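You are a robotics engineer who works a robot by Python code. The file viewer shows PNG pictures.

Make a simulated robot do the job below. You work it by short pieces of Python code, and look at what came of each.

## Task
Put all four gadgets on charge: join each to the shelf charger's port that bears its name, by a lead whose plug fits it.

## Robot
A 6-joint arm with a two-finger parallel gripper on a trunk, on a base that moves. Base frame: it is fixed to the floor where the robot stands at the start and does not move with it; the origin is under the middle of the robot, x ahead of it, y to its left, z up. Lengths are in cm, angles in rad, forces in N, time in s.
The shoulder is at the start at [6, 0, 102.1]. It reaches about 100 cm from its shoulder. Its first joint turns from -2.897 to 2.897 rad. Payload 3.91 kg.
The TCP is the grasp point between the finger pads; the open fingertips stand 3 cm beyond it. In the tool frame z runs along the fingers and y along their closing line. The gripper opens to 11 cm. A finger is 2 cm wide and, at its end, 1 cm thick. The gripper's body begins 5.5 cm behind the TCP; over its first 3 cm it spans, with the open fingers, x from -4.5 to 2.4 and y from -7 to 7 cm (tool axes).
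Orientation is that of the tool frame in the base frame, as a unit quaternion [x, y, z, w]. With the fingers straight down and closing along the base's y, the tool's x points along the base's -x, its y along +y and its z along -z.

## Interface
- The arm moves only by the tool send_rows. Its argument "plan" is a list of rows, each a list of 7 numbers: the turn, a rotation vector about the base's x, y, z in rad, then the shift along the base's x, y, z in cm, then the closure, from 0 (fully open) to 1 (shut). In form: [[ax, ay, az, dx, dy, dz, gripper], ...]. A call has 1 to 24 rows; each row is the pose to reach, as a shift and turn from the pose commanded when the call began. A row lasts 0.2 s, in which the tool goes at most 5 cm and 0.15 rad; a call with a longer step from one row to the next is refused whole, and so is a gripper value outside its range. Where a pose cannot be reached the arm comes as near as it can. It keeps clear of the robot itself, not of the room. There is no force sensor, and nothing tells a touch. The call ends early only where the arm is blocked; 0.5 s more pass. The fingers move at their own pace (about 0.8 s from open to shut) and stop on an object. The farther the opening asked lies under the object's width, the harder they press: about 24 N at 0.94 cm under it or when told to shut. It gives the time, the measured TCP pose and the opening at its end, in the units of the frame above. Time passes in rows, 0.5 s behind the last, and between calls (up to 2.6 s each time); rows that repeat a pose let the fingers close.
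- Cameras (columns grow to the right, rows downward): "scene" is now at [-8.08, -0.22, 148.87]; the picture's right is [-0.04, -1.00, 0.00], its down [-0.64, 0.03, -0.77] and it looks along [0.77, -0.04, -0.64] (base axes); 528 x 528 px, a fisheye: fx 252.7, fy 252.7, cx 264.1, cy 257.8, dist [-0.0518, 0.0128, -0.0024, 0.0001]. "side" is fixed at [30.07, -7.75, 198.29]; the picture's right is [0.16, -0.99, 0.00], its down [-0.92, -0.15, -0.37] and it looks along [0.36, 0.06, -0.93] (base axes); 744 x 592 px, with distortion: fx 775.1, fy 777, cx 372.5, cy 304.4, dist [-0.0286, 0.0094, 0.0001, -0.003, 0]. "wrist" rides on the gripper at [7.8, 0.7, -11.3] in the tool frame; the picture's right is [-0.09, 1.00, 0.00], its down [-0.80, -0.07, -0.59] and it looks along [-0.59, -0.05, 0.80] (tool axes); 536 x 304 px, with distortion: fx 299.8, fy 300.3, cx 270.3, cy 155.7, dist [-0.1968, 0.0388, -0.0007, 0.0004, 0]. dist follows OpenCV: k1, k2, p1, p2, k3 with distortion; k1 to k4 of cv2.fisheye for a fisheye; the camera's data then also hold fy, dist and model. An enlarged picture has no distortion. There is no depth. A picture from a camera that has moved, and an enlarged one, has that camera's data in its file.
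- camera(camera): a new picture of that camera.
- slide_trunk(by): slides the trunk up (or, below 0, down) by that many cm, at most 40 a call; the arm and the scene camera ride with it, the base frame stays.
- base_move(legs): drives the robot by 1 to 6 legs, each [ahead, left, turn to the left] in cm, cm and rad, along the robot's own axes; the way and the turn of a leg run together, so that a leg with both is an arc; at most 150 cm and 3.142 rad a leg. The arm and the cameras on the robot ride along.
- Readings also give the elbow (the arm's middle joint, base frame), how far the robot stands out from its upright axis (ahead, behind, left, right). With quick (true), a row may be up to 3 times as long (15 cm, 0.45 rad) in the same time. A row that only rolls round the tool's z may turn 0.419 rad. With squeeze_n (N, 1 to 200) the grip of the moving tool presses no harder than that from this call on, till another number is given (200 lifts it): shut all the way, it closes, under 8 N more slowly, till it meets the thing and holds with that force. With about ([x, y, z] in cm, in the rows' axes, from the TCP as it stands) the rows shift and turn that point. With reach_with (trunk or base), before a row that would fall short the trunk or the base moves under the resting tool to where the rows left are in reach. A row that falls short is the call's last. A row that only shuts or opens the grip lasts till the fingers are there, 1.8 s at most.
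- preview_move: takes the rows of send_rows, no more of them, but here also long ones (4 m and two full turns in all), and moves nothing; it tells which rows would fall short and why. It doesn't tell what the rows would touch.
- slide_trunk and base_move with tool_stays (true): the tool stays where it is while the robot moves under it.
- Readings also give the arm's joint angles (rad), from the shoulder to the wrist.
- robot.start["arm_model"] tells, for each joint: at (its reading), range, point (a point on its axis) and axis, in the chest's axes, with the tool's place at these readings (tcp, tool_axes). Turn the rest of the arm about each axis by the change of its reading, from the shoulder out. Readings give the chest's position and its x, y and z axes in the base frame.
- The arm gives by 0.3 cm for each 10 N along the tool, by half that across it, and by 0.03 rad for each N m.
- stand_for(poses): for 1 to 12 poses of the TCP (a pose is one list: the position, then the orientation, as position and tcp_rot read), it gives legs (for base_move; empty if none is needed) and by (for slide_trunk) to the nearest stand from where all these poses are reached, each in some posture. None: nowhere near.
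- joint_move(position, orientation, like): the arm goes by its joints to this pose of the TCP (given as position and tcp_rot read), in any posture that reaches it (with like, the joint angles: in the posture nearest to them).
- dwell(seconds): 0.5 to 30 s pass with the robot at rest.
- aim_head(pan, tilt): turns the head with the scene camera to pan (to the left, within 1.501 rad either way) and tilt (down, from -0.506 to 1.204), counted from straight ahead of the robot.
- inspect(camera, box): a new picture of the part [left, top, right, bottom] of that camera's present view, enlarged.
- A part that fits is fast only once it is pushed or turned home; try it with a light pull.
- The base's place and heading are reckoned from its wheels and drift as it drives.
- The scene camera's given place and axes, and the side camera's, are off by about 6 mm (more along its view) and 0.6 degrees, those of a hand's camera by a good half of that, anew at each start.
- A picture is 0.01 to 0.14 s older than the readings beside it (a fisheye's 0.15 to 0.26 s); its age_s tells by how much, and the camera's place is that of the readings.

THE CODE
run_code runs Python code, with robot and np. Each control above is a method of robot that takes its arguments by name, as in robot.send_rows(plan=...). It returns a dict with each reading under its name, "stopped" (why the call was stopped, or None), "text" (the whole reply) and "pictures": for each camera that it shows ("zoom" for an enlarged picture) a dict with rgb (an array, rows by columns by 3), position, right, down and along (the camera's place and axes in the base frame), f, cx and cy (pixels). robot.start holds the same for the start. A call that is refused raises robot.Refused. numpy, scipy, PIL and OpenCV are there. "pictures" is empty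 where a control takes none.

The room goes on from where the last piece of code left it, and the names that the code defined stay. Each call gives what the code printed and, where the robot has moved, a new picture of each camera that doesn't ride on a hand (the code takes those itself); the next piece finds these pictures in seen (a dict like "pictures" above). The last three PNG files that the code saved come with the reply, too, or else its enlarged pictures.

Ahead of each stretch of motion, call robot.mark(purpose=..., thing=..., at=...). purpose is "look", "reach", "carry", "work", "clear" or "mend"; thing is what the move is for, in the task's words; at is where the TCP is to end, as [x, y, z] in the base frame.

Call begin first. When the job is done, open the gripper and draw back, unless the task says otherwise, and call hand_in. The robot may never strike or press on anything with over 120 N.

Request:
begin()

```text
The code runs in /workdir/runs/start0.
time: 0.0
position: [14.87, 43.92, 114.45]
tcp_rot: [0.0, 1.0, -0.001, 0.0]
width: 11.0
joint angles: [-1.515, 0.328, 0.0, 1.365, 0.0, 1.449, 1.515]
elbow: [6.41, 8.97, 144.53]
trunk travel left (down, up): [-43.6, 10.4]
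robot x, y, heading: [0.02, -0.2, -0.0]
stands out: [28.0, 28.0, 51.0, 28.0]
chest position: [0.01, 0.12, 102.1]
chest axes: [[1.0, 0.0, 0.0004], [0.0, 1.0, -0.0013], [-0.0004, 0.0013, 1.0]]
head pan, tilt: [-0.045, 0.689]
at 0 s; pictures: scene, side
```

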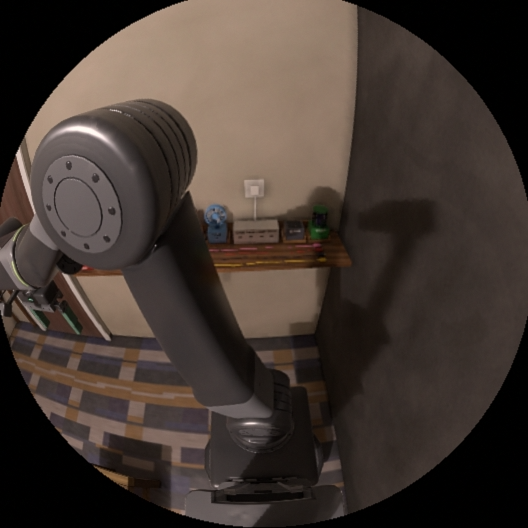

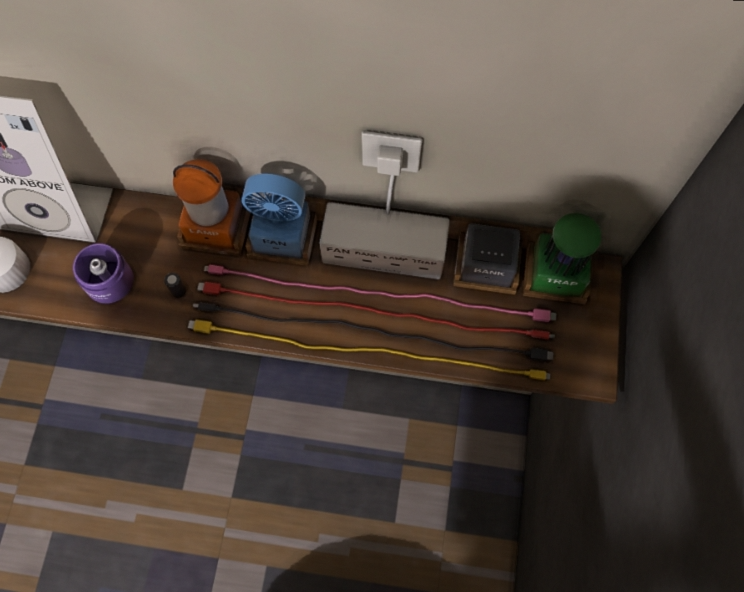

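```python
import json, cv2
from PIL import Image
s=robot.start
for k,v in s.items():
    if k!='pictures': print(k, v)
for k,v in s['pictures'].items():
    print(k,{a:(b if a!='rgb' else b.shape) for a,b in v.items()})
r=robot.inspect(camera='side',box=[300,170,470,305])
print(r['text'])
print({a:(b if a!='rgb' else b.shape) for a,b in r['pictures']['zoom'].items()})
r=robot.inspect(camera='side',box=[150,150,330,350])
r=robot.inspect(camera='side',box=[440,200,640,400])
```

```text
stopped None
text time: 0.0
position: [14.87, 43.92, 114.45]
tcp_rot: [0.0, 1.0, -0.001, 0.0]
width: 11.0
joint angles: [-1.515, 0.328, 0.0, 1.365, 0.0, 1.449, 1.515]
elbow: [6.41, 8.97, 144.53]
trunk travel left (down, up): [-43.6, 10.4]
robot x, y, heading: [0.02, -0.2, -0.0]
stands out: [28.0, 28.0, 51.0, 28.0]
chest position: [0.01, 0.12, 102.1]
chest axes: [[1.0, 0.0, 0.0004], [0.0, 1.0, -0.0013], [-0.0004, 0.0013, 1.0]]
head pan, tilt: [-0.045, 0.689]
time 0.0
position [14.87, 43.92, 114.45]
tcp_rot [0.0, 1.0, -0.001, 0.0]
width 11.0
joint angles [-1.515, 0.328, 0.0, 1.365, 0.0, 1.449, 1.515]
elbow [6.41, 8.97, 144.53]
trunk travel left (down, up) [-43.6, 10.4]
robot x, y, heading [0.02, -0.2, -0.0]
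stands out [28.0, 28.0, 51.0, 28.0]
chest position [0.01, 0.12, 102.1]
chest axes [[1.0, 0.0, 0.0004], [0.0, 1.0, -0.0013], [-0.0004, 0.0013, 1.0]]
head pan, tilt [-0.045, 0.689]
arm_model {'at': [-1.51547, 0.32865, 0.0, 1.36397, 0.0, 1.44862, 1.51547], 'range': [[-2.86234, 2.86234], [-1.46608, 2.05949], [0.0, 0.0], [0.03491, 2.6529], [-2.86234, 2.86234], [-2.00713, 2.00713], [-3.00197, 3.00197]], 'point': [[6.03, -0.11, -17.99], [6.04, -0.13, 0.01], [6.27, 4.01, 12.22], [6.56, 8.95, 42.33], [7.16, 19.77, 35.98], [15.0, 43.67, 33.03], [15.0, 43.69, 26.03]], 'axis': [[-0.0004, 0.0013, -1.0], [-0.9985, 0.0554, 0.0004], [0.0, 0.0, 0.0], [-0.9985, 0.0554, 0.0004], [0.0549, 0.9912, -0.1204], [-0.9985, 0.0554, 0.0004], [-0.0003, 0.0015, -1.0]], 'slides': [False, False, False, False, False, False, False], 'tcp': [14.99, 43.71, 12.53], 'tool_axes': [[-1.0, 0.0, 0.0003], [0.0, 1.0, 0.0015], [-0.0003, 0.0015, -1.0]]}
scene {'position': array([ -8.08,  -0.22, 148.87]), 'right': array([-0.045 , -0.999 ,  0.0012]), 'down': array([-0.6353,  0.0277, -0.7718]), 'along': array([ 0.771 , -0.0355, -0.6359]), 'f': 252.7, 'cx': 264.1, 'cy': 257.8, 'fy': 252.7, 'dist': array([-0.0518,  0.0128, -0.0024,  0.0001]), 'model': 'fisheye', 'age_s': 0.234, 'rgb': (528, 528, 3)}
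wrist {'position': array([  7.07,  44.71, 125.78]), 'right': array([0.0881, 0.9961, 0.0011]), 'down': array([ 0.8005, -0.0715,  0.595 ]), 'along': array([ 0.5927, -0.0515, -0.8037]), 'f': 299.8, 'cx': 270.3, 'cy': 155.7, 'fy': 300.3, 'dist': array([-0.1968,  0.0388, -0.0007,  0.0004,  0.    ]), 'model': 'radial', 'age_s': 0.03, 'rgb': (304, 536, 3)}
side {'position': array([ 30.07,  -7.75, 198.29]), 'right': array([ 0.163 , -0.9866,  0.    ]), 'down': array([-0.9173, -0.1515, -0.3683]), 'along': array([ 0.3634,  0.06  , -0.9297]), 'f': 775.1, 'cx': 372.5, 'cy': 304.4, 'fy': 777.0, 'dist': array([-0.0286,  0.0094,  0.0001, -0.003 ,  0.    ]), 'model': 'radial', 'age_s': 0.016, 'rgb': (592, 744, 3)}
4.37 times; it has an f, cx and cy of its own
{'position': array([ 30.07,  -7.75, 198.29]), 'right': array([ 0.163 , -0.9866,  0.    ]), 'down': array([-0.9173, -0.1515, -0.3683]), 'along': array([ 0.3634,  0.06  , -0.9297]), 'f': 3386.3, 'cx': 316.4, 'cy': 587.2, 'age_s': 0.016, 'rgb': (590, 744, 3)}
at 0 s; pictures: 002_zoom.png, 003_zoom.png, 004_zoom.png
```

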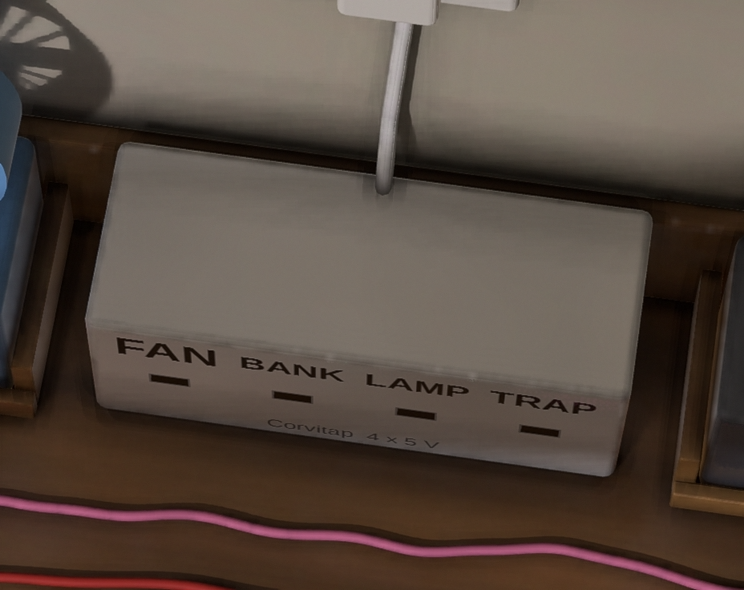

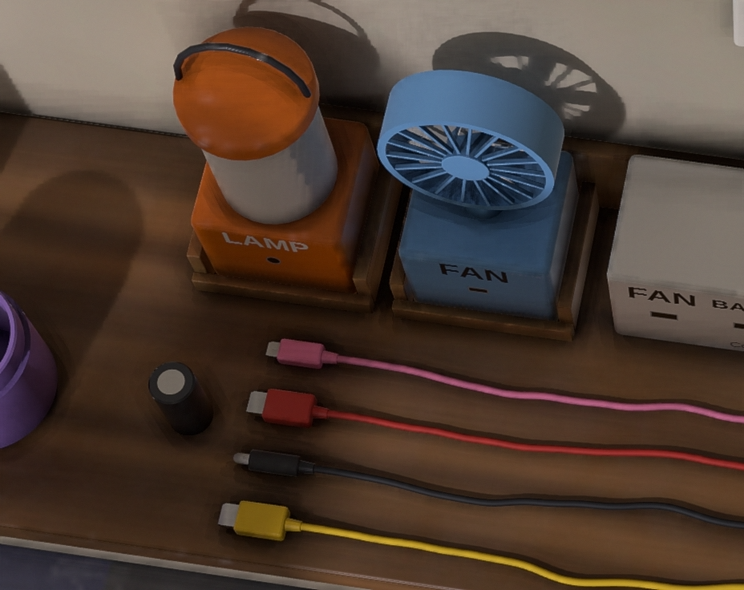

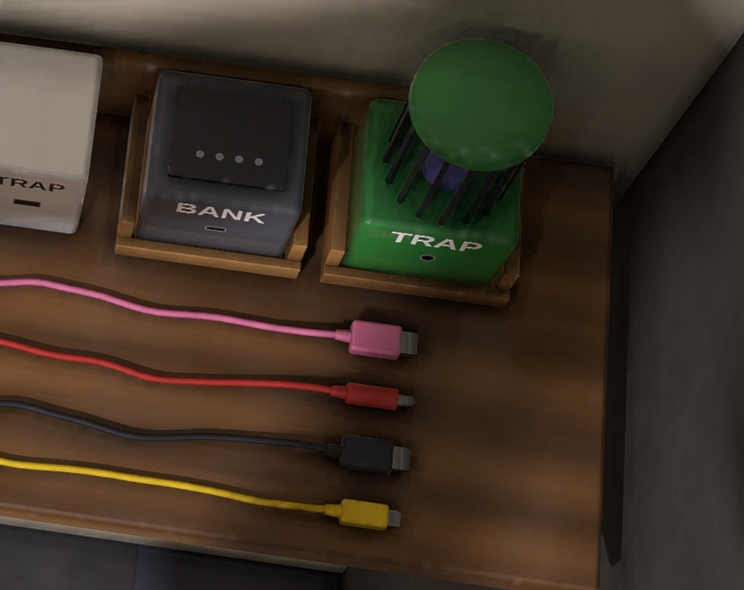

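```python
def zoom(cam,box,name=None,up=1,gain=1.0):
    r=robot.inspect(camera=cam,box=box)
    p=r['pictures']['zoom']
    if name:
        im=np.clip(p['rgb'].astype(float)*gain,0,255).astype(np.uint8)
        if up!=1: im=cv2.resize(im,None,fx=up,fy=up,interpolation=cv2.INTER_CUBIC)
        Image.fromarray(im).save(name)
    return p
zA=zoom('side',[170,255,270,345],'a.png',1.5,1.6)
zB=zoom('side',[490,300,590,390],'b.png',1.5,1.6)
zC=zoom('side',[180,200,310,270],'c.png',1.5,1.6)
```

```text
at 0 s; pictures: a.png, b.png, c.png
```

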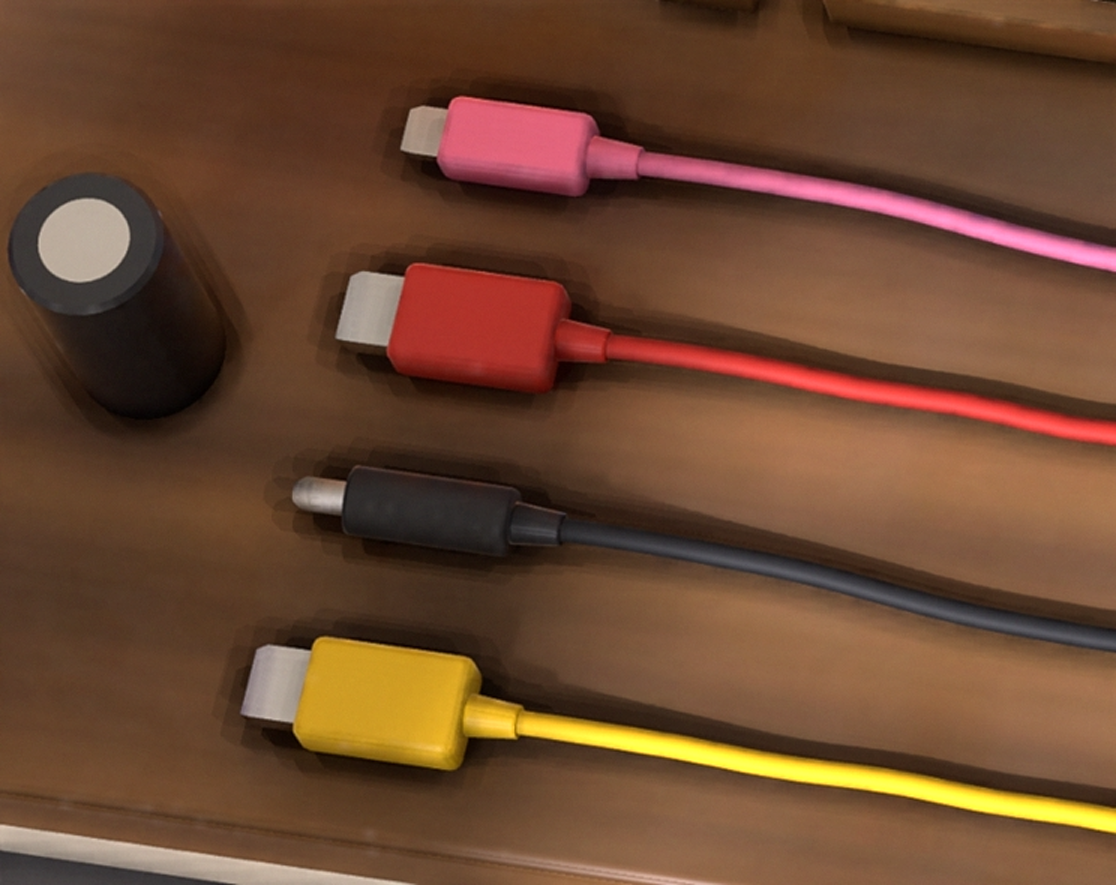

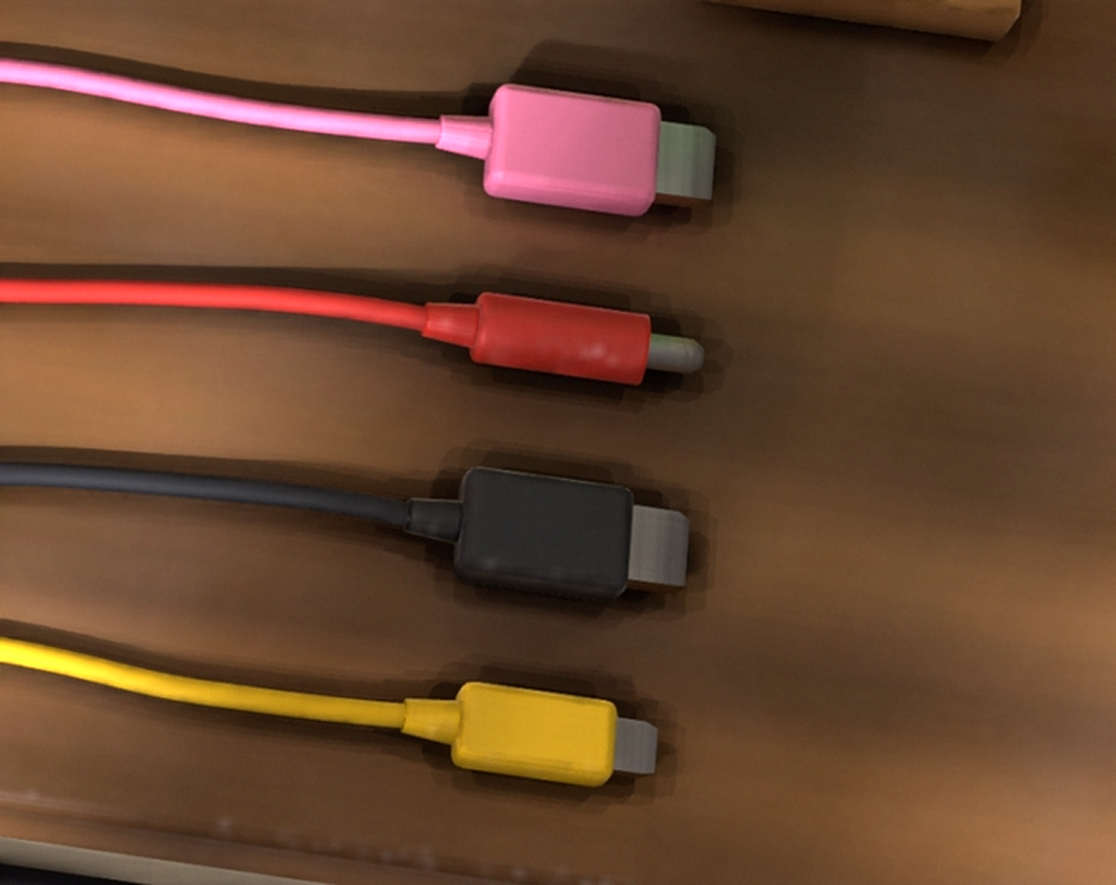

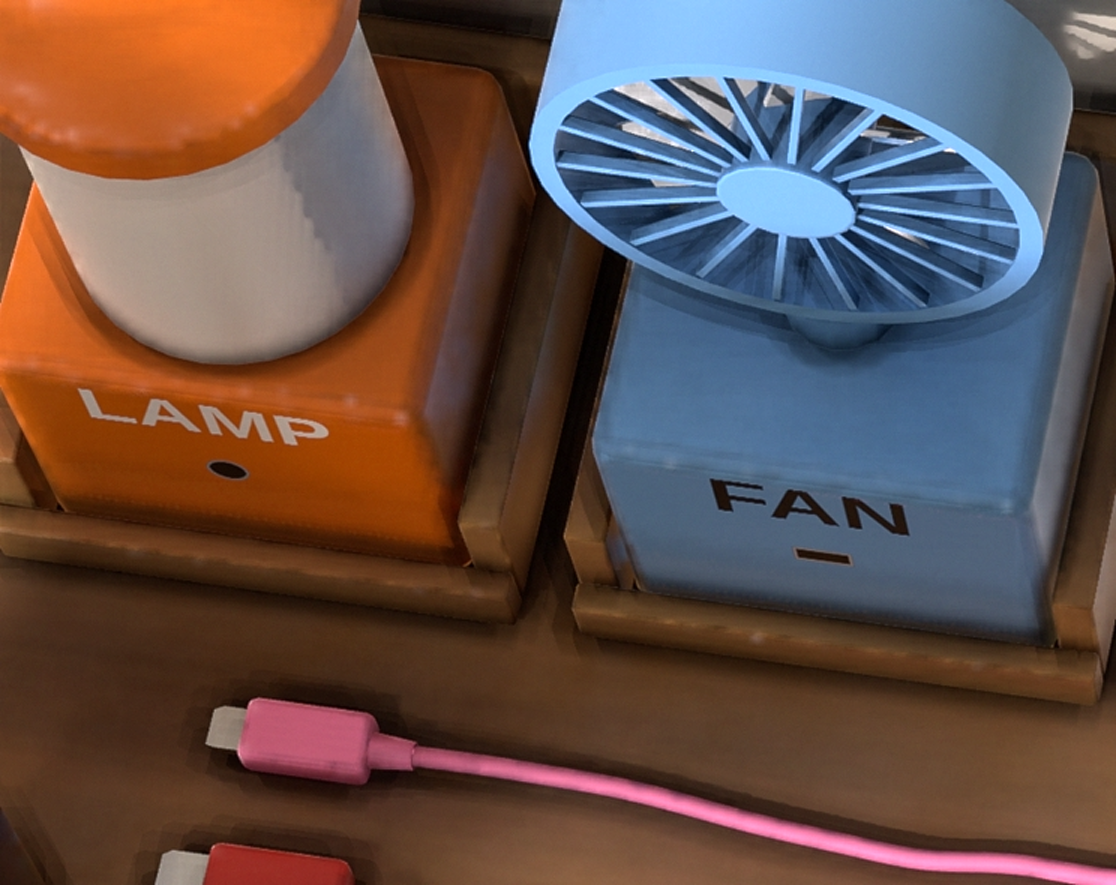

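```python
zD=zoom('side',[460,240,590,310],'a.png',1.5,1.6)
zE=zoom('scene',[200,195,340,275],'b.png',2,1.6)
Image.fromarray(s['pictures']['wrist']['rgb']).save('c.png')
```

```text
at 0 s; pictures: a.png, b.png, c.png
```

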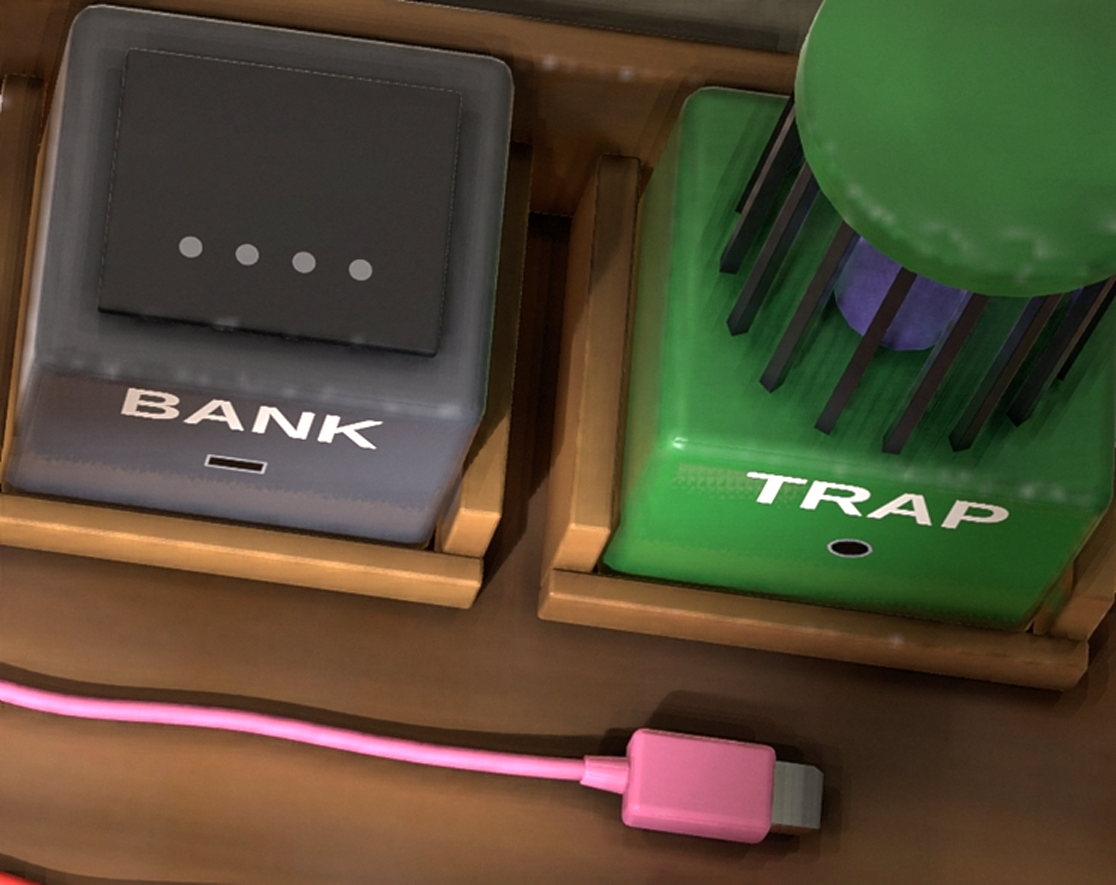

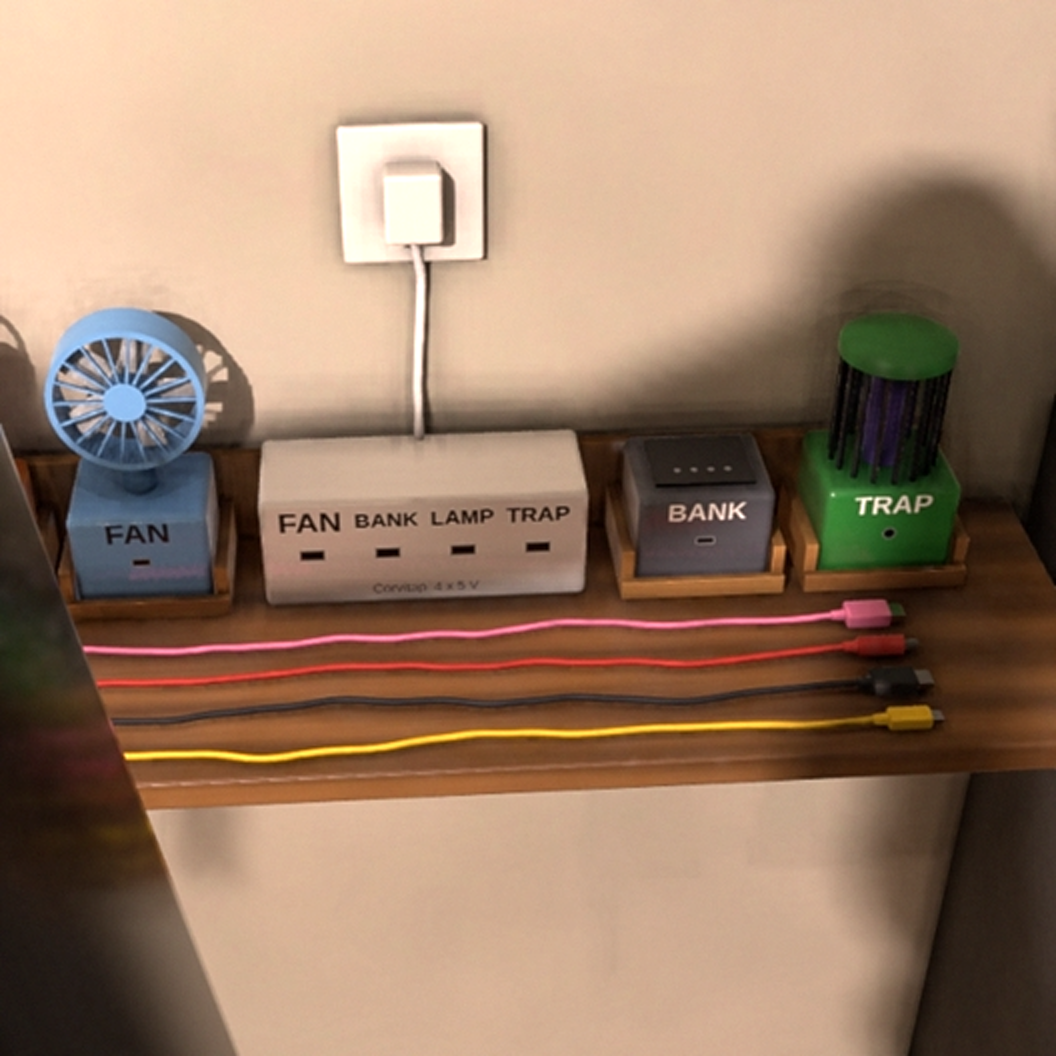

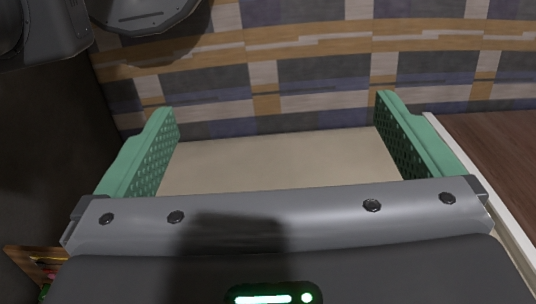

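```python
zS1=zoom('scene',[205,205,293,275],'a.png',2,1.3)
zS2=zoom('scene',[262,205,350,275],'b.png',2,1.3)
zS3=zoom('side',[322,210,446,300],'c.png',1.5,1.6)
for z in (zS1,zS2,zS3,zA,zB,zC,zD): print(z['rgb'].shape,z['f'],z['cx'],z['cy'],z['along'])
```

```text
(528, 528, 3) 1466.1 356.3 371.8 [ 0.771  -0.0355 -0.6359]
(528, 528, 3) 1423.3 12.2 371.4 [ 0.771  -0.0355 -0.6359]
(590, 744, 3) 4647.3 302.5 590.8 [ 0.3634  0.06   -0.9297]
(590, 744, 3) 5091.5 1373.3 323.7 [ 0.3634  0.06   -0.9297]
(590, 744, 3) 5072.7 -728.9 28.9 [ 0.3634  0.06   -0.9297]
(590, 744, 3) 4435.2 1101.1 691.3 [ 0.3634  0.06   -0.9297]
(590, 744, 3) 4404.1 -498.1 462.3 [ 0.3634  0.06   -0.9297]
at 0 s; pictures: a.png, b.png, c.png
```

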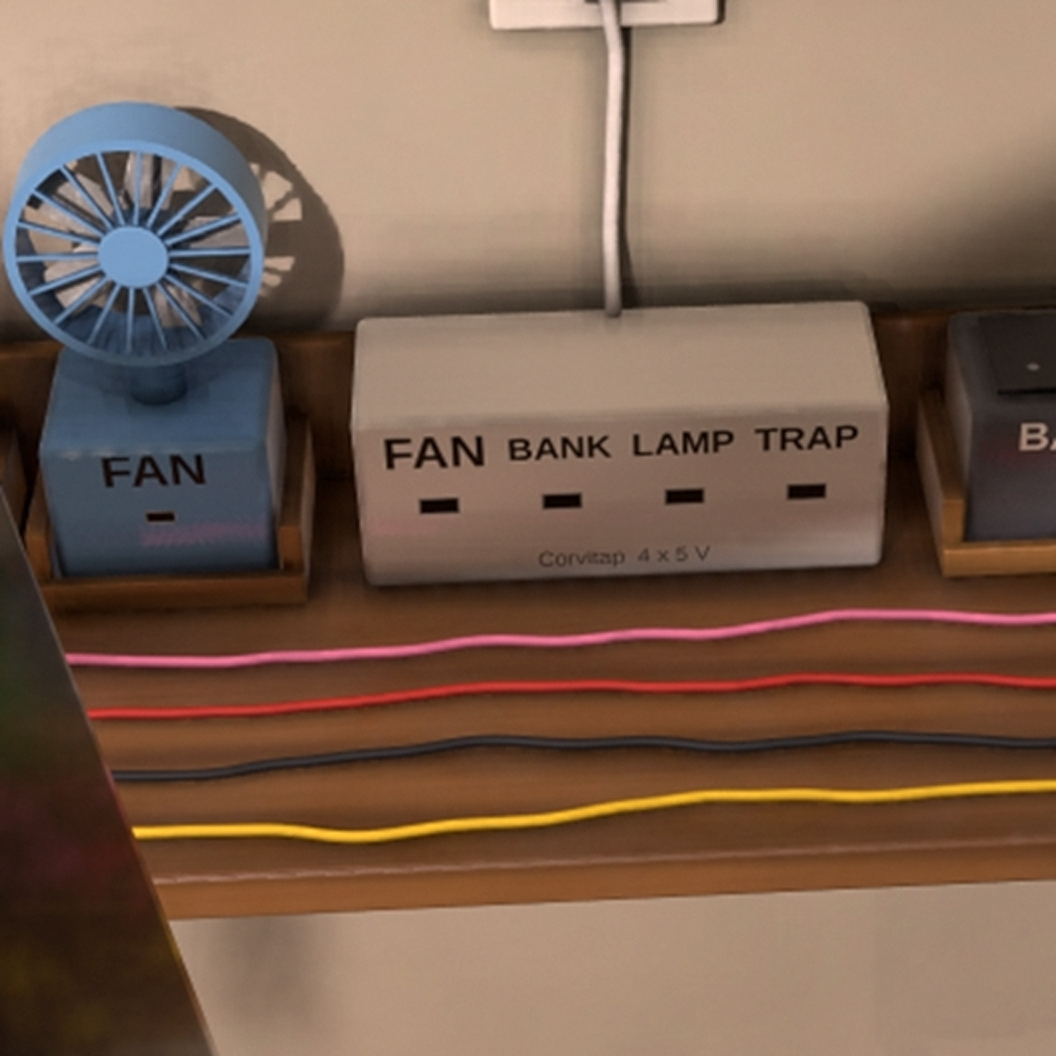

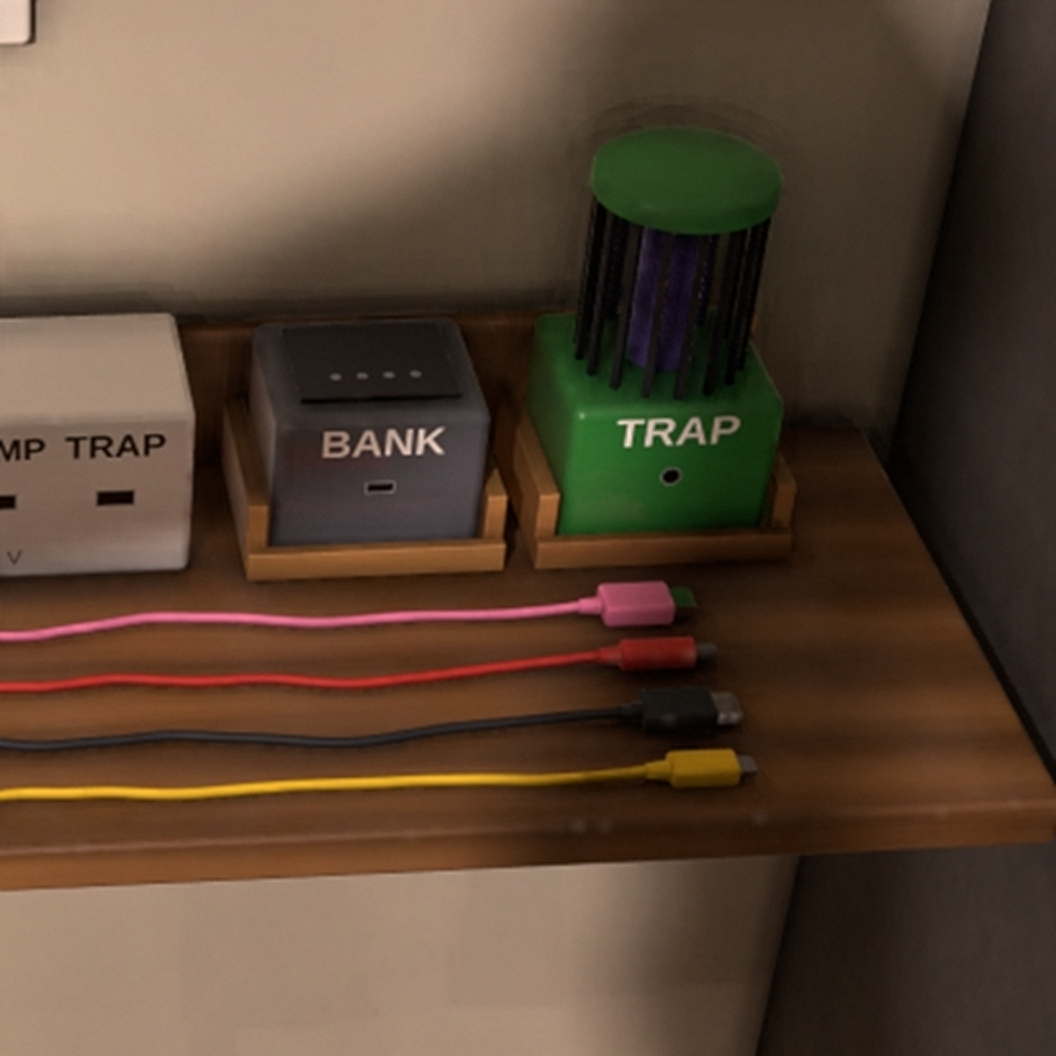

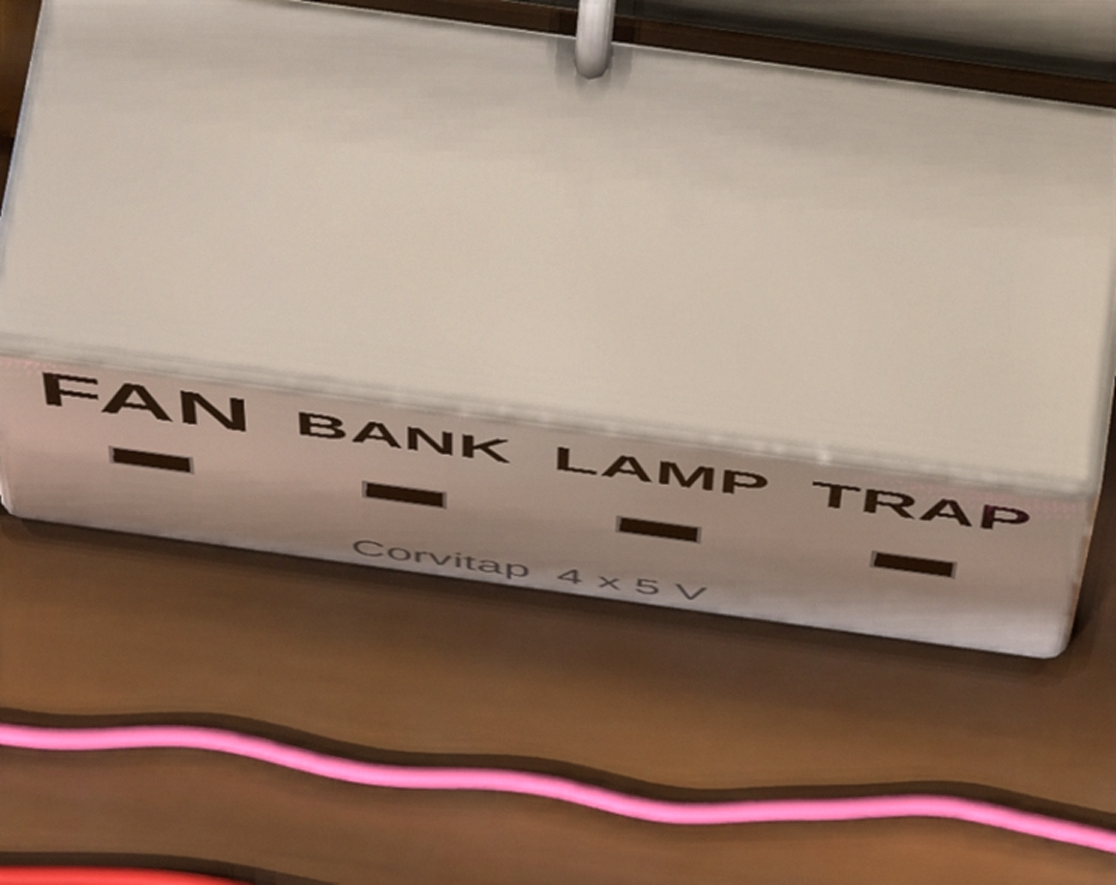

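```python
np.set_printoptions(precision=3,suppress=True,linewidth=150)
def ray(p,u,v,up=1):
    u=(u+0.5)/up-0.5; v=(v+0.5)/up-0.5
    d=p['along']+p['right']*(u-p['cx'])/p['f']+p['down']*(v-p['cy'])/p['f']
    return np.array(p['position'],float),d/np.linalg.norm(d)
def tri(*rays):
    A=np.zeros((3,3));b=np.zeros(3)
    for o,d in rays:
        M=np.eye(3)-np.outer(d,d);A+=M;b+=M@o
    x=np.linalg.solve(A,b)
    e=[np.linalg.norm(np.cross(x-o,d)) for o,d in rays]
    return x,np.round(e,2)
def onz(r,z):
    o,d=r; return o+d*(z-o[2])/d[2]
def onx(r,x):
    o,d=r; return o+d*(x-o[0])/d[0]
pairs={
'cFAN':((zS1,439,505,2),(zS3,151,460,1.5)),
'cBANK':((zS1,561,501,2),(zS3,404,494,1.5)),
'cLAMP':((zS1,684,496,2),(zS3,658,529,1.5)),
'cTRAP':((zS1,806,491,2),(zS3,913,564,1.5)),
'gFAN':((zS1,160,517,2),(zC,823,556,1.5)),
'gBANK':((zS2,380,487,2),(zD,236,464,1.5)),
'gTRAP':((zS2,671,476,2),(zD,850,548,1.5)),
'pinkR_neck':((zS2,580,606,2),(zB,440,131,1.5)),
'redR_neck':((zS2,597,656,2),(zB,426,319,1.5)),
'redR_tip':((zS2,717,651,2),(zB,704,356,1.5)),
'yelR_neck':((zS2,646,771,2),(zB,403,715,1.5)),
'blkR_neck':((zS2,622,712,2),(zB,408,515,1.5)),
'bankcradleR':((zS2,504,542,2),(zD,482,560,1.5)),
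'bankcradleRb':((zS2,502,569,2),(zD,472,606,1.5)),
'fanhub':((zS1,133,257,2),(zC,786,202,1.5)),
'bankdot1':((zS2,336,377,2),(zD,190,246,1.5)),
}
for k,v in pairs.items():
    print(k,*tri(*[ray(*a) for a in v]))
```

```text
cFAN [80.395  5.833 87.577] [0.1 0.1]
cBANK [80.478  1.371 87.56 ] [0.09 0.09]
cLAMP [80.502 -3.121 87.632] [0.1 0.1]
cTRAP [80.532 -7.598 87.699] [0.1 0.1]
gFAN [80.351 15.965 87.381] [0.09 0.09]
gBANK [ 80.59  -17.658  87.843] [0.09 0.09]
gTRAP [ 80.707 -28.799  87.936] [0.08 0.08]
pinkR_neck [ 76.954 -24.948  84.704] [0.11 0.11]
redR_neck [ 73.691 -24.958  84.841] [0.07 0.07]
redR_tip [ 73.762 -29.377  84.876] [0.12 0.12]
yelR_neck [ 67.112 -25.274  84.844] [0.16 0.16]
blkR_neck [ 70.349 -25.069  84.899] [0.18 0.18]
bankcradleR [ 80.641 -22.656  85.107] [0.13 0.13]
bankcradleRb [ 80.089 -22.629  84.218] [0.08 0.08]
fanhub [82.56  15.981 96.887] [0.08 0.08]
bankdot1 [ 83.198 -16.089  91.127] [0.09 0.09]
at 0 s; pictures: none, as the robot has not moved
```

```python
def zt(y): return 84.65-0.012*(y+15)+0.05
def P(p,u,v,dz=0,up=1.5):
    r=ray(p,u,v,up); x=onz(r,84.7)
    return onz(r,zt(x[1])+dz)
for n,p,tip,front,back,neck,w1,w2,m1,m2 in [
 ('pinkL',zA,(404,130),(441,131),(592,150),(641,163),(520,102),(510,187),(432,107),(425,155)),
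 ('redL',zA,(340,306),(394,315),(562,338),(608,346),(490,272),(474,384),(385,272),(368,345)),
 ('blkL',zA,(293,492),(344,498),(514,520),(562,528),(440,475),(428,548),(325,479),(321,513)),
 ('yelL',zA,(246,682),(300,688),(470,712),(520,722),(400,645),(384,763),(290,645),(274,721)),
 ('pinkR',zB,(714,163),(658,158),(488,138),(440,131),(580,93),(570,209),(682,124),(678,196)),
 ('redR',zB,(704,356),(647,350),(474,326),(426,319),(565,303),(556,374),(670,336),(667,371)),
 ('blkR',zB,(688,548),(631,541),(458,521),(408,515),(552,477),(542,591),(660,509),(656,583)),
 ('yelR',zB,(657,746),(615,740),(455,721),(403,715),(540,692),(532,778),(636,719),(633,771))]:
    T,F,B,N=[P(p,*a) for a in (tip,front,back,neck)]
    print(n,'tip',T,'front',F,'back',B,'neck',N,'w',round(np.linalg.norm(P(p,*w1)-P(p,*w2)),2),'mw',round(np.linalg.norm(P(p,*m1)-P(p,*m2)),2))
print('lamp sock',onx(ray(zC,228,469,1.5),80.3))
for n,p,a,b,x in [('fan',zC,(797,553),(850,559),80.35),('bank',zD,(206,460),(266,467),80.6),('lamp',zC,(207,466),(248,472),80.3),('trap',zD,(828,545),(872,551),80.7),('A',zS3,(110,454),(193,465),80.4)]:
    print(n,np.linalg.norm(onx(ray(p,*a,1.5),x)-onx(ray(p,*b,1.5),x)))
side=s['pictures']['side']
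def rayw(p,u,v):
    K=np.array([[p['f'],0,p['cx']],[0,p.get('fy',p['f']),p['cy']],[0,0,1]])
    pt=np.array([[[u,v]]],float)
    if 'dist' not in p: x,y=(u-p['cx'])/p['f'],(v-p['cy'])/p['f']
    elif p['model']=='fisheye': x,y=cv2.fisheye.undistortPoints(pt,K,np.array(p['dist']))[0,0]
    else: x,y=cv2.undistortPointsIter(pt,K,np.array(p['dist']),None,None,(3,100,1e-9))[0,0]
    d=p['along']+p['right']*x+p['down']*y
    return np.array(p['position'],float),d/np.linalg.norm(d)
for n,a in [('edge R',(616,400)),('edge mid',(300,357)),('edge L',(0,315)),('back R',(622,256)),('battery base',(178,290)),('purple base',(112,290))]:
    print(n,onz(rayw(side,*a),84.2))
print('trap top',tri(ray(zS2,686,176,2),rayw(side,577,233)))
print('wall',tri(ray(zS1,718,22,2),rayw(side,418,172)))
```

```text
pinkL tip [76.43  27.385 84.193] front [76.508 26.781 84.2  ] back [76.567 24.255 84.231] neck [76.467 23.408 84.241] w 1.52 mw 0.86
redL tip [73.216 27.654 84.19 ] front [73.201 26.748 84.201] back [73.238 23.957 84.234] neck [73.219 23.188 84.243] w 1.97 mw 1.3
blkL tip [69.936 27.605 84.191] front [69.965 26.768 84.201] back [70.029 23.976 84.234] neck [70.017 23.182 84.243] w 1.26 mw 0.59
yelL tip [66.652 27.539 84.191] front [66.69  26.664 84.202] back [66.725 23.891 84.235] neck [66.687 23.065 84.245] w 2.0 mw 1.3
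pinkR tip [ 77.078 -29.172  84.87 ] front [ 77.022 -28.287  84.86 ] back [ 76.935 -25.589  84.827] neck [ 76.933 -24.824  84.818] w 2.0 mw 1.24
redR tip [ 73.794 -29.266  84.872] front [ 73.752 -28.372  84.861] back [ 73.72  -25.648  84.828] neck [ 73.717 -24.891  84.819] w 1.21 mw 0.59
blkR tip [ 70.576 -29.264  84.872] front [ 70.549 -28.378  84.861] back [ 70.447 -25.686  84.828] neck [ 70.422 -24.907  84.819] w 1.89 mw 1.22
yelR tip [ 67.286 -29.041  84.869] front [ 67.279 -28.394  84.861] back [ 67.191 -25.929  84.831] neck [ 67.159 -25.127  84.822] w 1.4 mw 0.84
lamp sock [80.3   27.325 87.394]
fan 1.013071836426634
bank 1.0899462073423563
lamp 0.782867848484481
trap 0.7908405044337161
A 1.4800464503771673
edge R [ 65.341 -39.405  84.2  ]
edge mid [64.26   9.217 84.2  ]
edge L [63.317 57.297 84.2  ]
back R [ 89.669 -39.21   84.2  ]
battery base [72.044 30.606 84.2  ]
purple base [70.328 41.011 84.2  ]
trap top (array([ 84.821, -28.733,  98.423]), array([0.07, 0.07]))
wall (array([ 88.648,  -4.743, 102.377]), array([0.07, 0.07]))
at 0 s; pictures: none, as the robot has not moved
```

```python
g1=zoom('scene',[0,230,110,345],'a.png',2,1.8)
g2=zoom('wrist',[0,0,536,304],'b.png',2,1.3)
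g3=zoom('wrist',[60,85,220,245],'c.png',2,1.5)
for z in (g1,g2,g3): print({a:(b if a!='rgb' else b.shape) for a,b in z.items()})
```

```text
{'position': array([ -8.08,  -0.22, 148.87]), 'right': array([-0.045, -0.999,  0.001]), 'down': array([-0.635,  0.028, -0.772]), 'along': array([ 0.771, -0.035, -0.636]), 'f': 224.5, 'cx': 481.2, 'cy': 46.5, 'age_s': 0.234, 'rgb': (528, 528, 3)}
{'position': array([  7.07,  44.71, 125.78]), 'right': array([0.088, 0.996, 0.001]), 'down': array([ 0.8  , -0.071,  0.595]), 'along': array([ 0.593, -0.051, -0.804]), 'f': 231.9, 'cx': 271.6, 'cy': 156.4, 'age_s': 0.03, 'rgb': (306, 536, 3)}
{'position': array([  7.07,  44.71, 125.78]), 'right': array([0.088, 0.996, 0.001]), 'down': array([ 0.8  , -0.071,  0.595]), 'along': array([ 0.593, -0.051, -0.804]), 'f': 502.9, 'cx': 512.9, 'cy': 134.1, 'age_s': 0.03, 'rgb': (306, 536, 3)}
at 0 s; pictures: a.png, b.png, c.png
```

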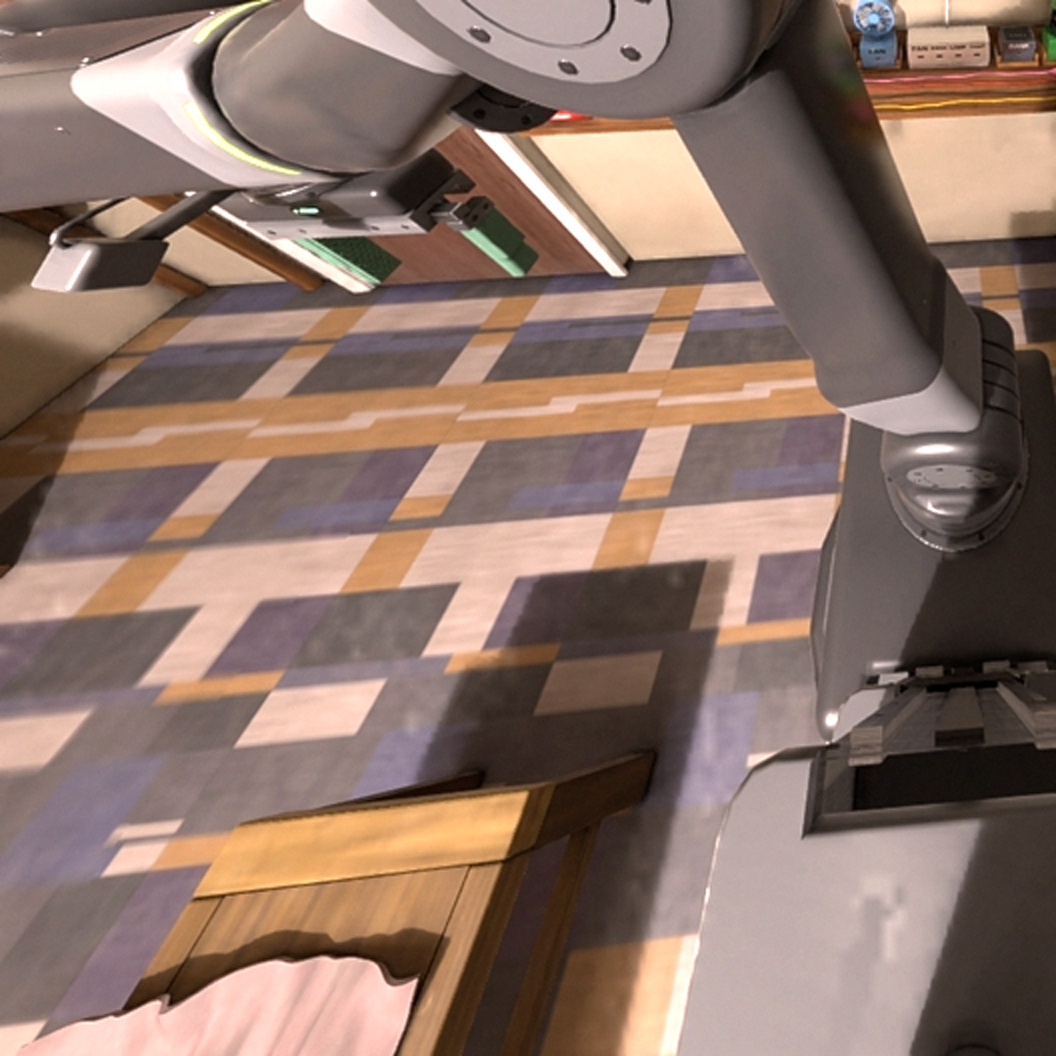

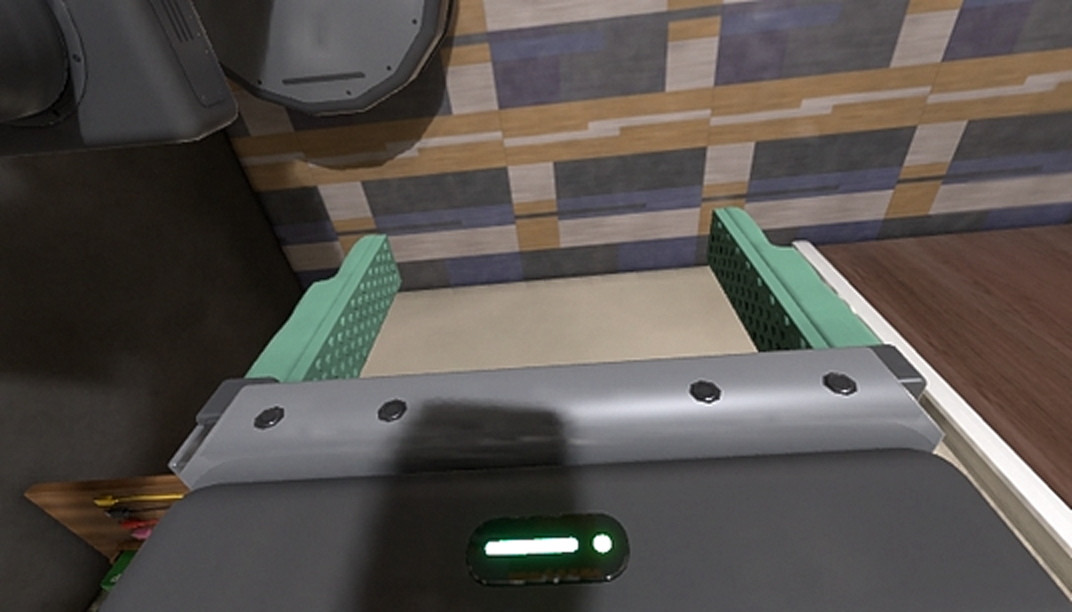

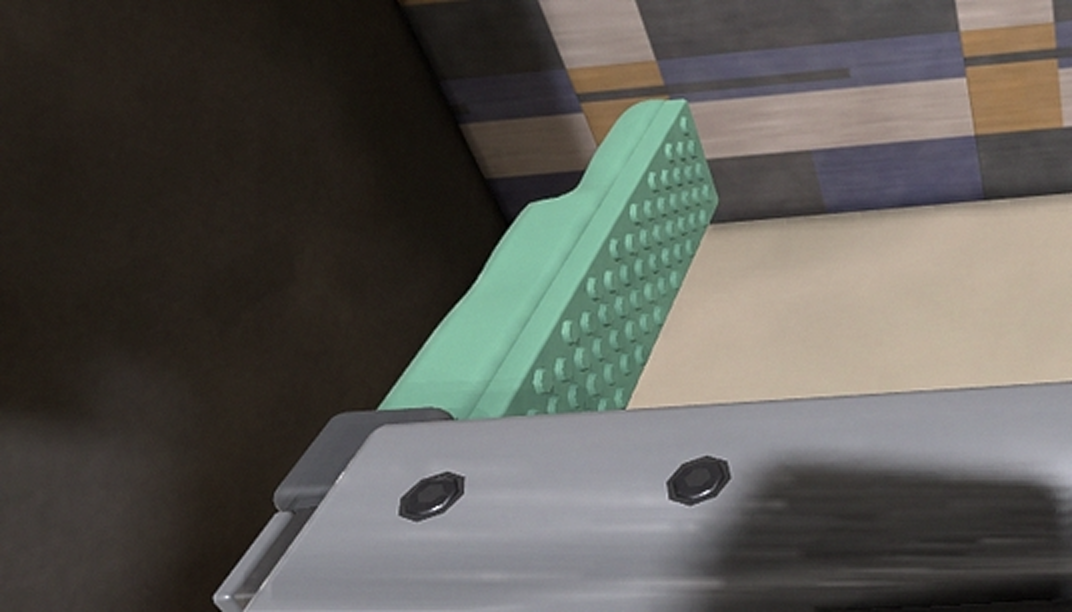

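```python
from scipy.spatial.transform import Rotation as Rot
def pose_of(r): return np.array(r['position'],float), Rot.from_quat(r['tcp_rot']).as_matrix()
p0,R0=pose_of(s)
w=s['pictures']['wrist']
camT=R0.T@(w['position']-p0); camR=R0.T@np.c_[w['right'],w['down'],w['along']]
print(camT,camR)
def toolray(r,p,R): return R.T@(r[0]-p), R.T@r[1]
for n,a,z in [('railL',(250,381),-5.5),('railR',(872,346),-5.5),('tipL in near',(386,234),3),('tipL in far',(402,283),3),('tipR in near',(713,209),3),('tipR far',(709,258),3),('tipR out',(742,208),3)]:
    print(n,onz(toolray(ray(g2,*a,2),p0,R0),z))
for n,a,x in [('bodyL',(190,490),2.4),('bodyR',(935,452),2.4),('bodyL2',(90,610),2.4),('bodyR2',(1070,595),2.4),('railL2',(168,467),2.0),('railR2',(944,436),2.0),('fingerR step',(770,246),1),('fingerR step2',(795,247),1),('fingerR base',(880,343),1),('carriage',(926,381),1)]:
    print(n,onx(toolray(ray(g2,*a,2),p0,R0),x))
g1=zoom('scene',[15,270,90,340],'a.png',2,1.8)
print(g1['f'])
```

```text
[  7.8     0.767 -11.332] [[-0.088 -0.8   -0.593]
 [ 0.996 -0.073 -0.05 ]
 [-0.003 -0.595  0.804]]
railL [ 2.497 -4.84  -5.5  ]
railR [ 2.338  5.758 -5.5  ]
tipL in near [ 1.067 -5.179  3.   ]
tipL in far [-0.923 -5.17   3.   ]
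tipR in near [0.992 5.819 3.   ]
tipR far [-0.872  5.915  3.   ]
tipR out [0.942 6.767 3.   ]
bodyL [ 2.4   -4.676 -7.563]
bodyR [ 2.4    5.347 -7.618]
bodyL2 [ 2.4   -4.909 -9.072]
bodyR2 [ 2.4    5.514 -9.321]
railL2 [ 2.    -5.728 -6.84 ]
railR2 [ 2.     5.975 -7.091]
fingerR step [1.    6.614 0.299]
fingerR step2 [1.    7.234 0.137]
fingerR base [ 1.     7.182 -3.997]
carriage [ 1.     7.379 -5.121]
546.2
at 0 s; pictures: a.png
```

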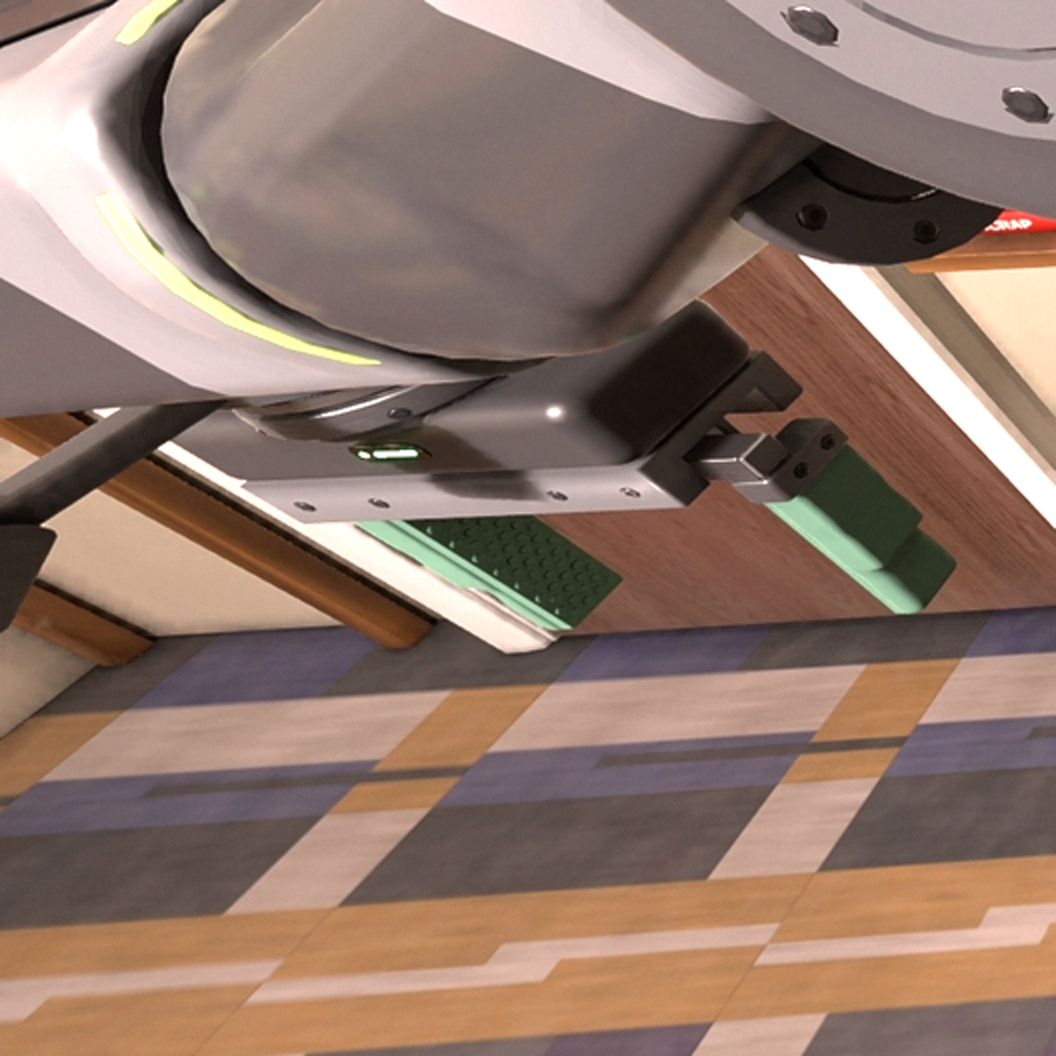

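```python
print('fan rim bottom',tri(ray(zS1,140,366,2),ray(zC,800,316,1.5)))
print('fan rim right',tri(ray(zS1,264,255,2),ray(zC,1040,236,1.5)))
print('fan rim left',tri(ray(zS1,5,250,2),ray(zC,532,140,1.5)))
print('fan rim top',tri(ray(zS1,122,142,2),ray(zC,765,66,1.5)))
print('lamp cyl base front',onz(ray(zC,225,362,1.5),90.6),'right',onz(ray(zC,412,215,1.5),90.6))
print('fan base top corner',tri(ray(zS1,270,450,2),ray(zC,1030,505,1.5)))
print('charger top',tri(ray(zS1,613,316,2),ray(zS3,592,74,1.5)))
print('trap bar',tri(ray(zS2,648,396,2),ray(zD,890,450,1.5)))
print('trap cap front',onz(ray(zD,1005,296,1.5),97.6))
def Rtool(a,t,lean=0):
    a=np.array(a,float);a/=np.linalg.norm(a);u=np.array([0,0,1.]);u=u-a*(u@a);u/=np.linalg.norm(u)
    z=a*np.sin(t)-u*np.cos(t);x=-(a*np.cos(t)+u*np.sin(t));y=np.cross(z,x)
    return Rot.from_rotvec(a*lean).as_matrix()@np.c_[x,y,z]
T20=np.radians(20)
cmd={'p':p0.copy(),'R':np.diag([-1.,1,-1]),'g':0.0}
def row(p,R,g): return list(Rot.from_matrix(R@cmd['R'].T).as_rotvec())+list(p-cmd['p'])+[g]
def tcp(Ptip,R): return np.array(Ptip,float)-3*R[:,2]
seq=[((73.2,25.3,84.7),(0,1,0)),((79,-7.6,87.6),(1,0,0)),((76.5,25.3,84.7),(0,1,0)),((79,16,87.6),(1,0,0)),((77,-27,84.7),(0,-1,0)),((79,-28.8,87.6),(1,0,0)),((67,-27,84.7),(0,-1,0)),((79,27.3,87.6),(1,0,0))]
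for sub in (seq[:4],seq[4:6],seq[6:]):
    r=robot.preview_move(plan=[row(tcp(P_,Rtool(a,T20)),Rtool(a,T20),0.7) for P_,a in sub]); print(r['text'])
```

```text
fan rim bottom (array([82.683, 16.308, 92.362]), array([0.08, 0.08]))
fan rim right (array([82.663, 11.494, 96.803]), array([0.13, 0.13]))
fan rim left (array([82.941, 20.485, 97.064]), array([0.12, 0.12]))
fan rim top (array([ 82.767,  15.843, 101.225]), array([0.08, 0.08]))
lamp cyl base front [80.943 26.885 90.6  ] right [84.438 24.233 90.6  ]
fan base top corner (array([80.825, 11.861, 89.876]), array([0.18, 0.18]))
charger top (array([87.229, -0.776, 91.241]), array([0.04, 0.04]))
trap bar (array([ 81.408, -28.212,  91.046]), array([0.49, 0.49]))
trap cap front [ 81.312 -29.11   97.6  ]
every row is in reach
every row is in reach
every row is in reach
at 0 s; pictures: scene, side
```

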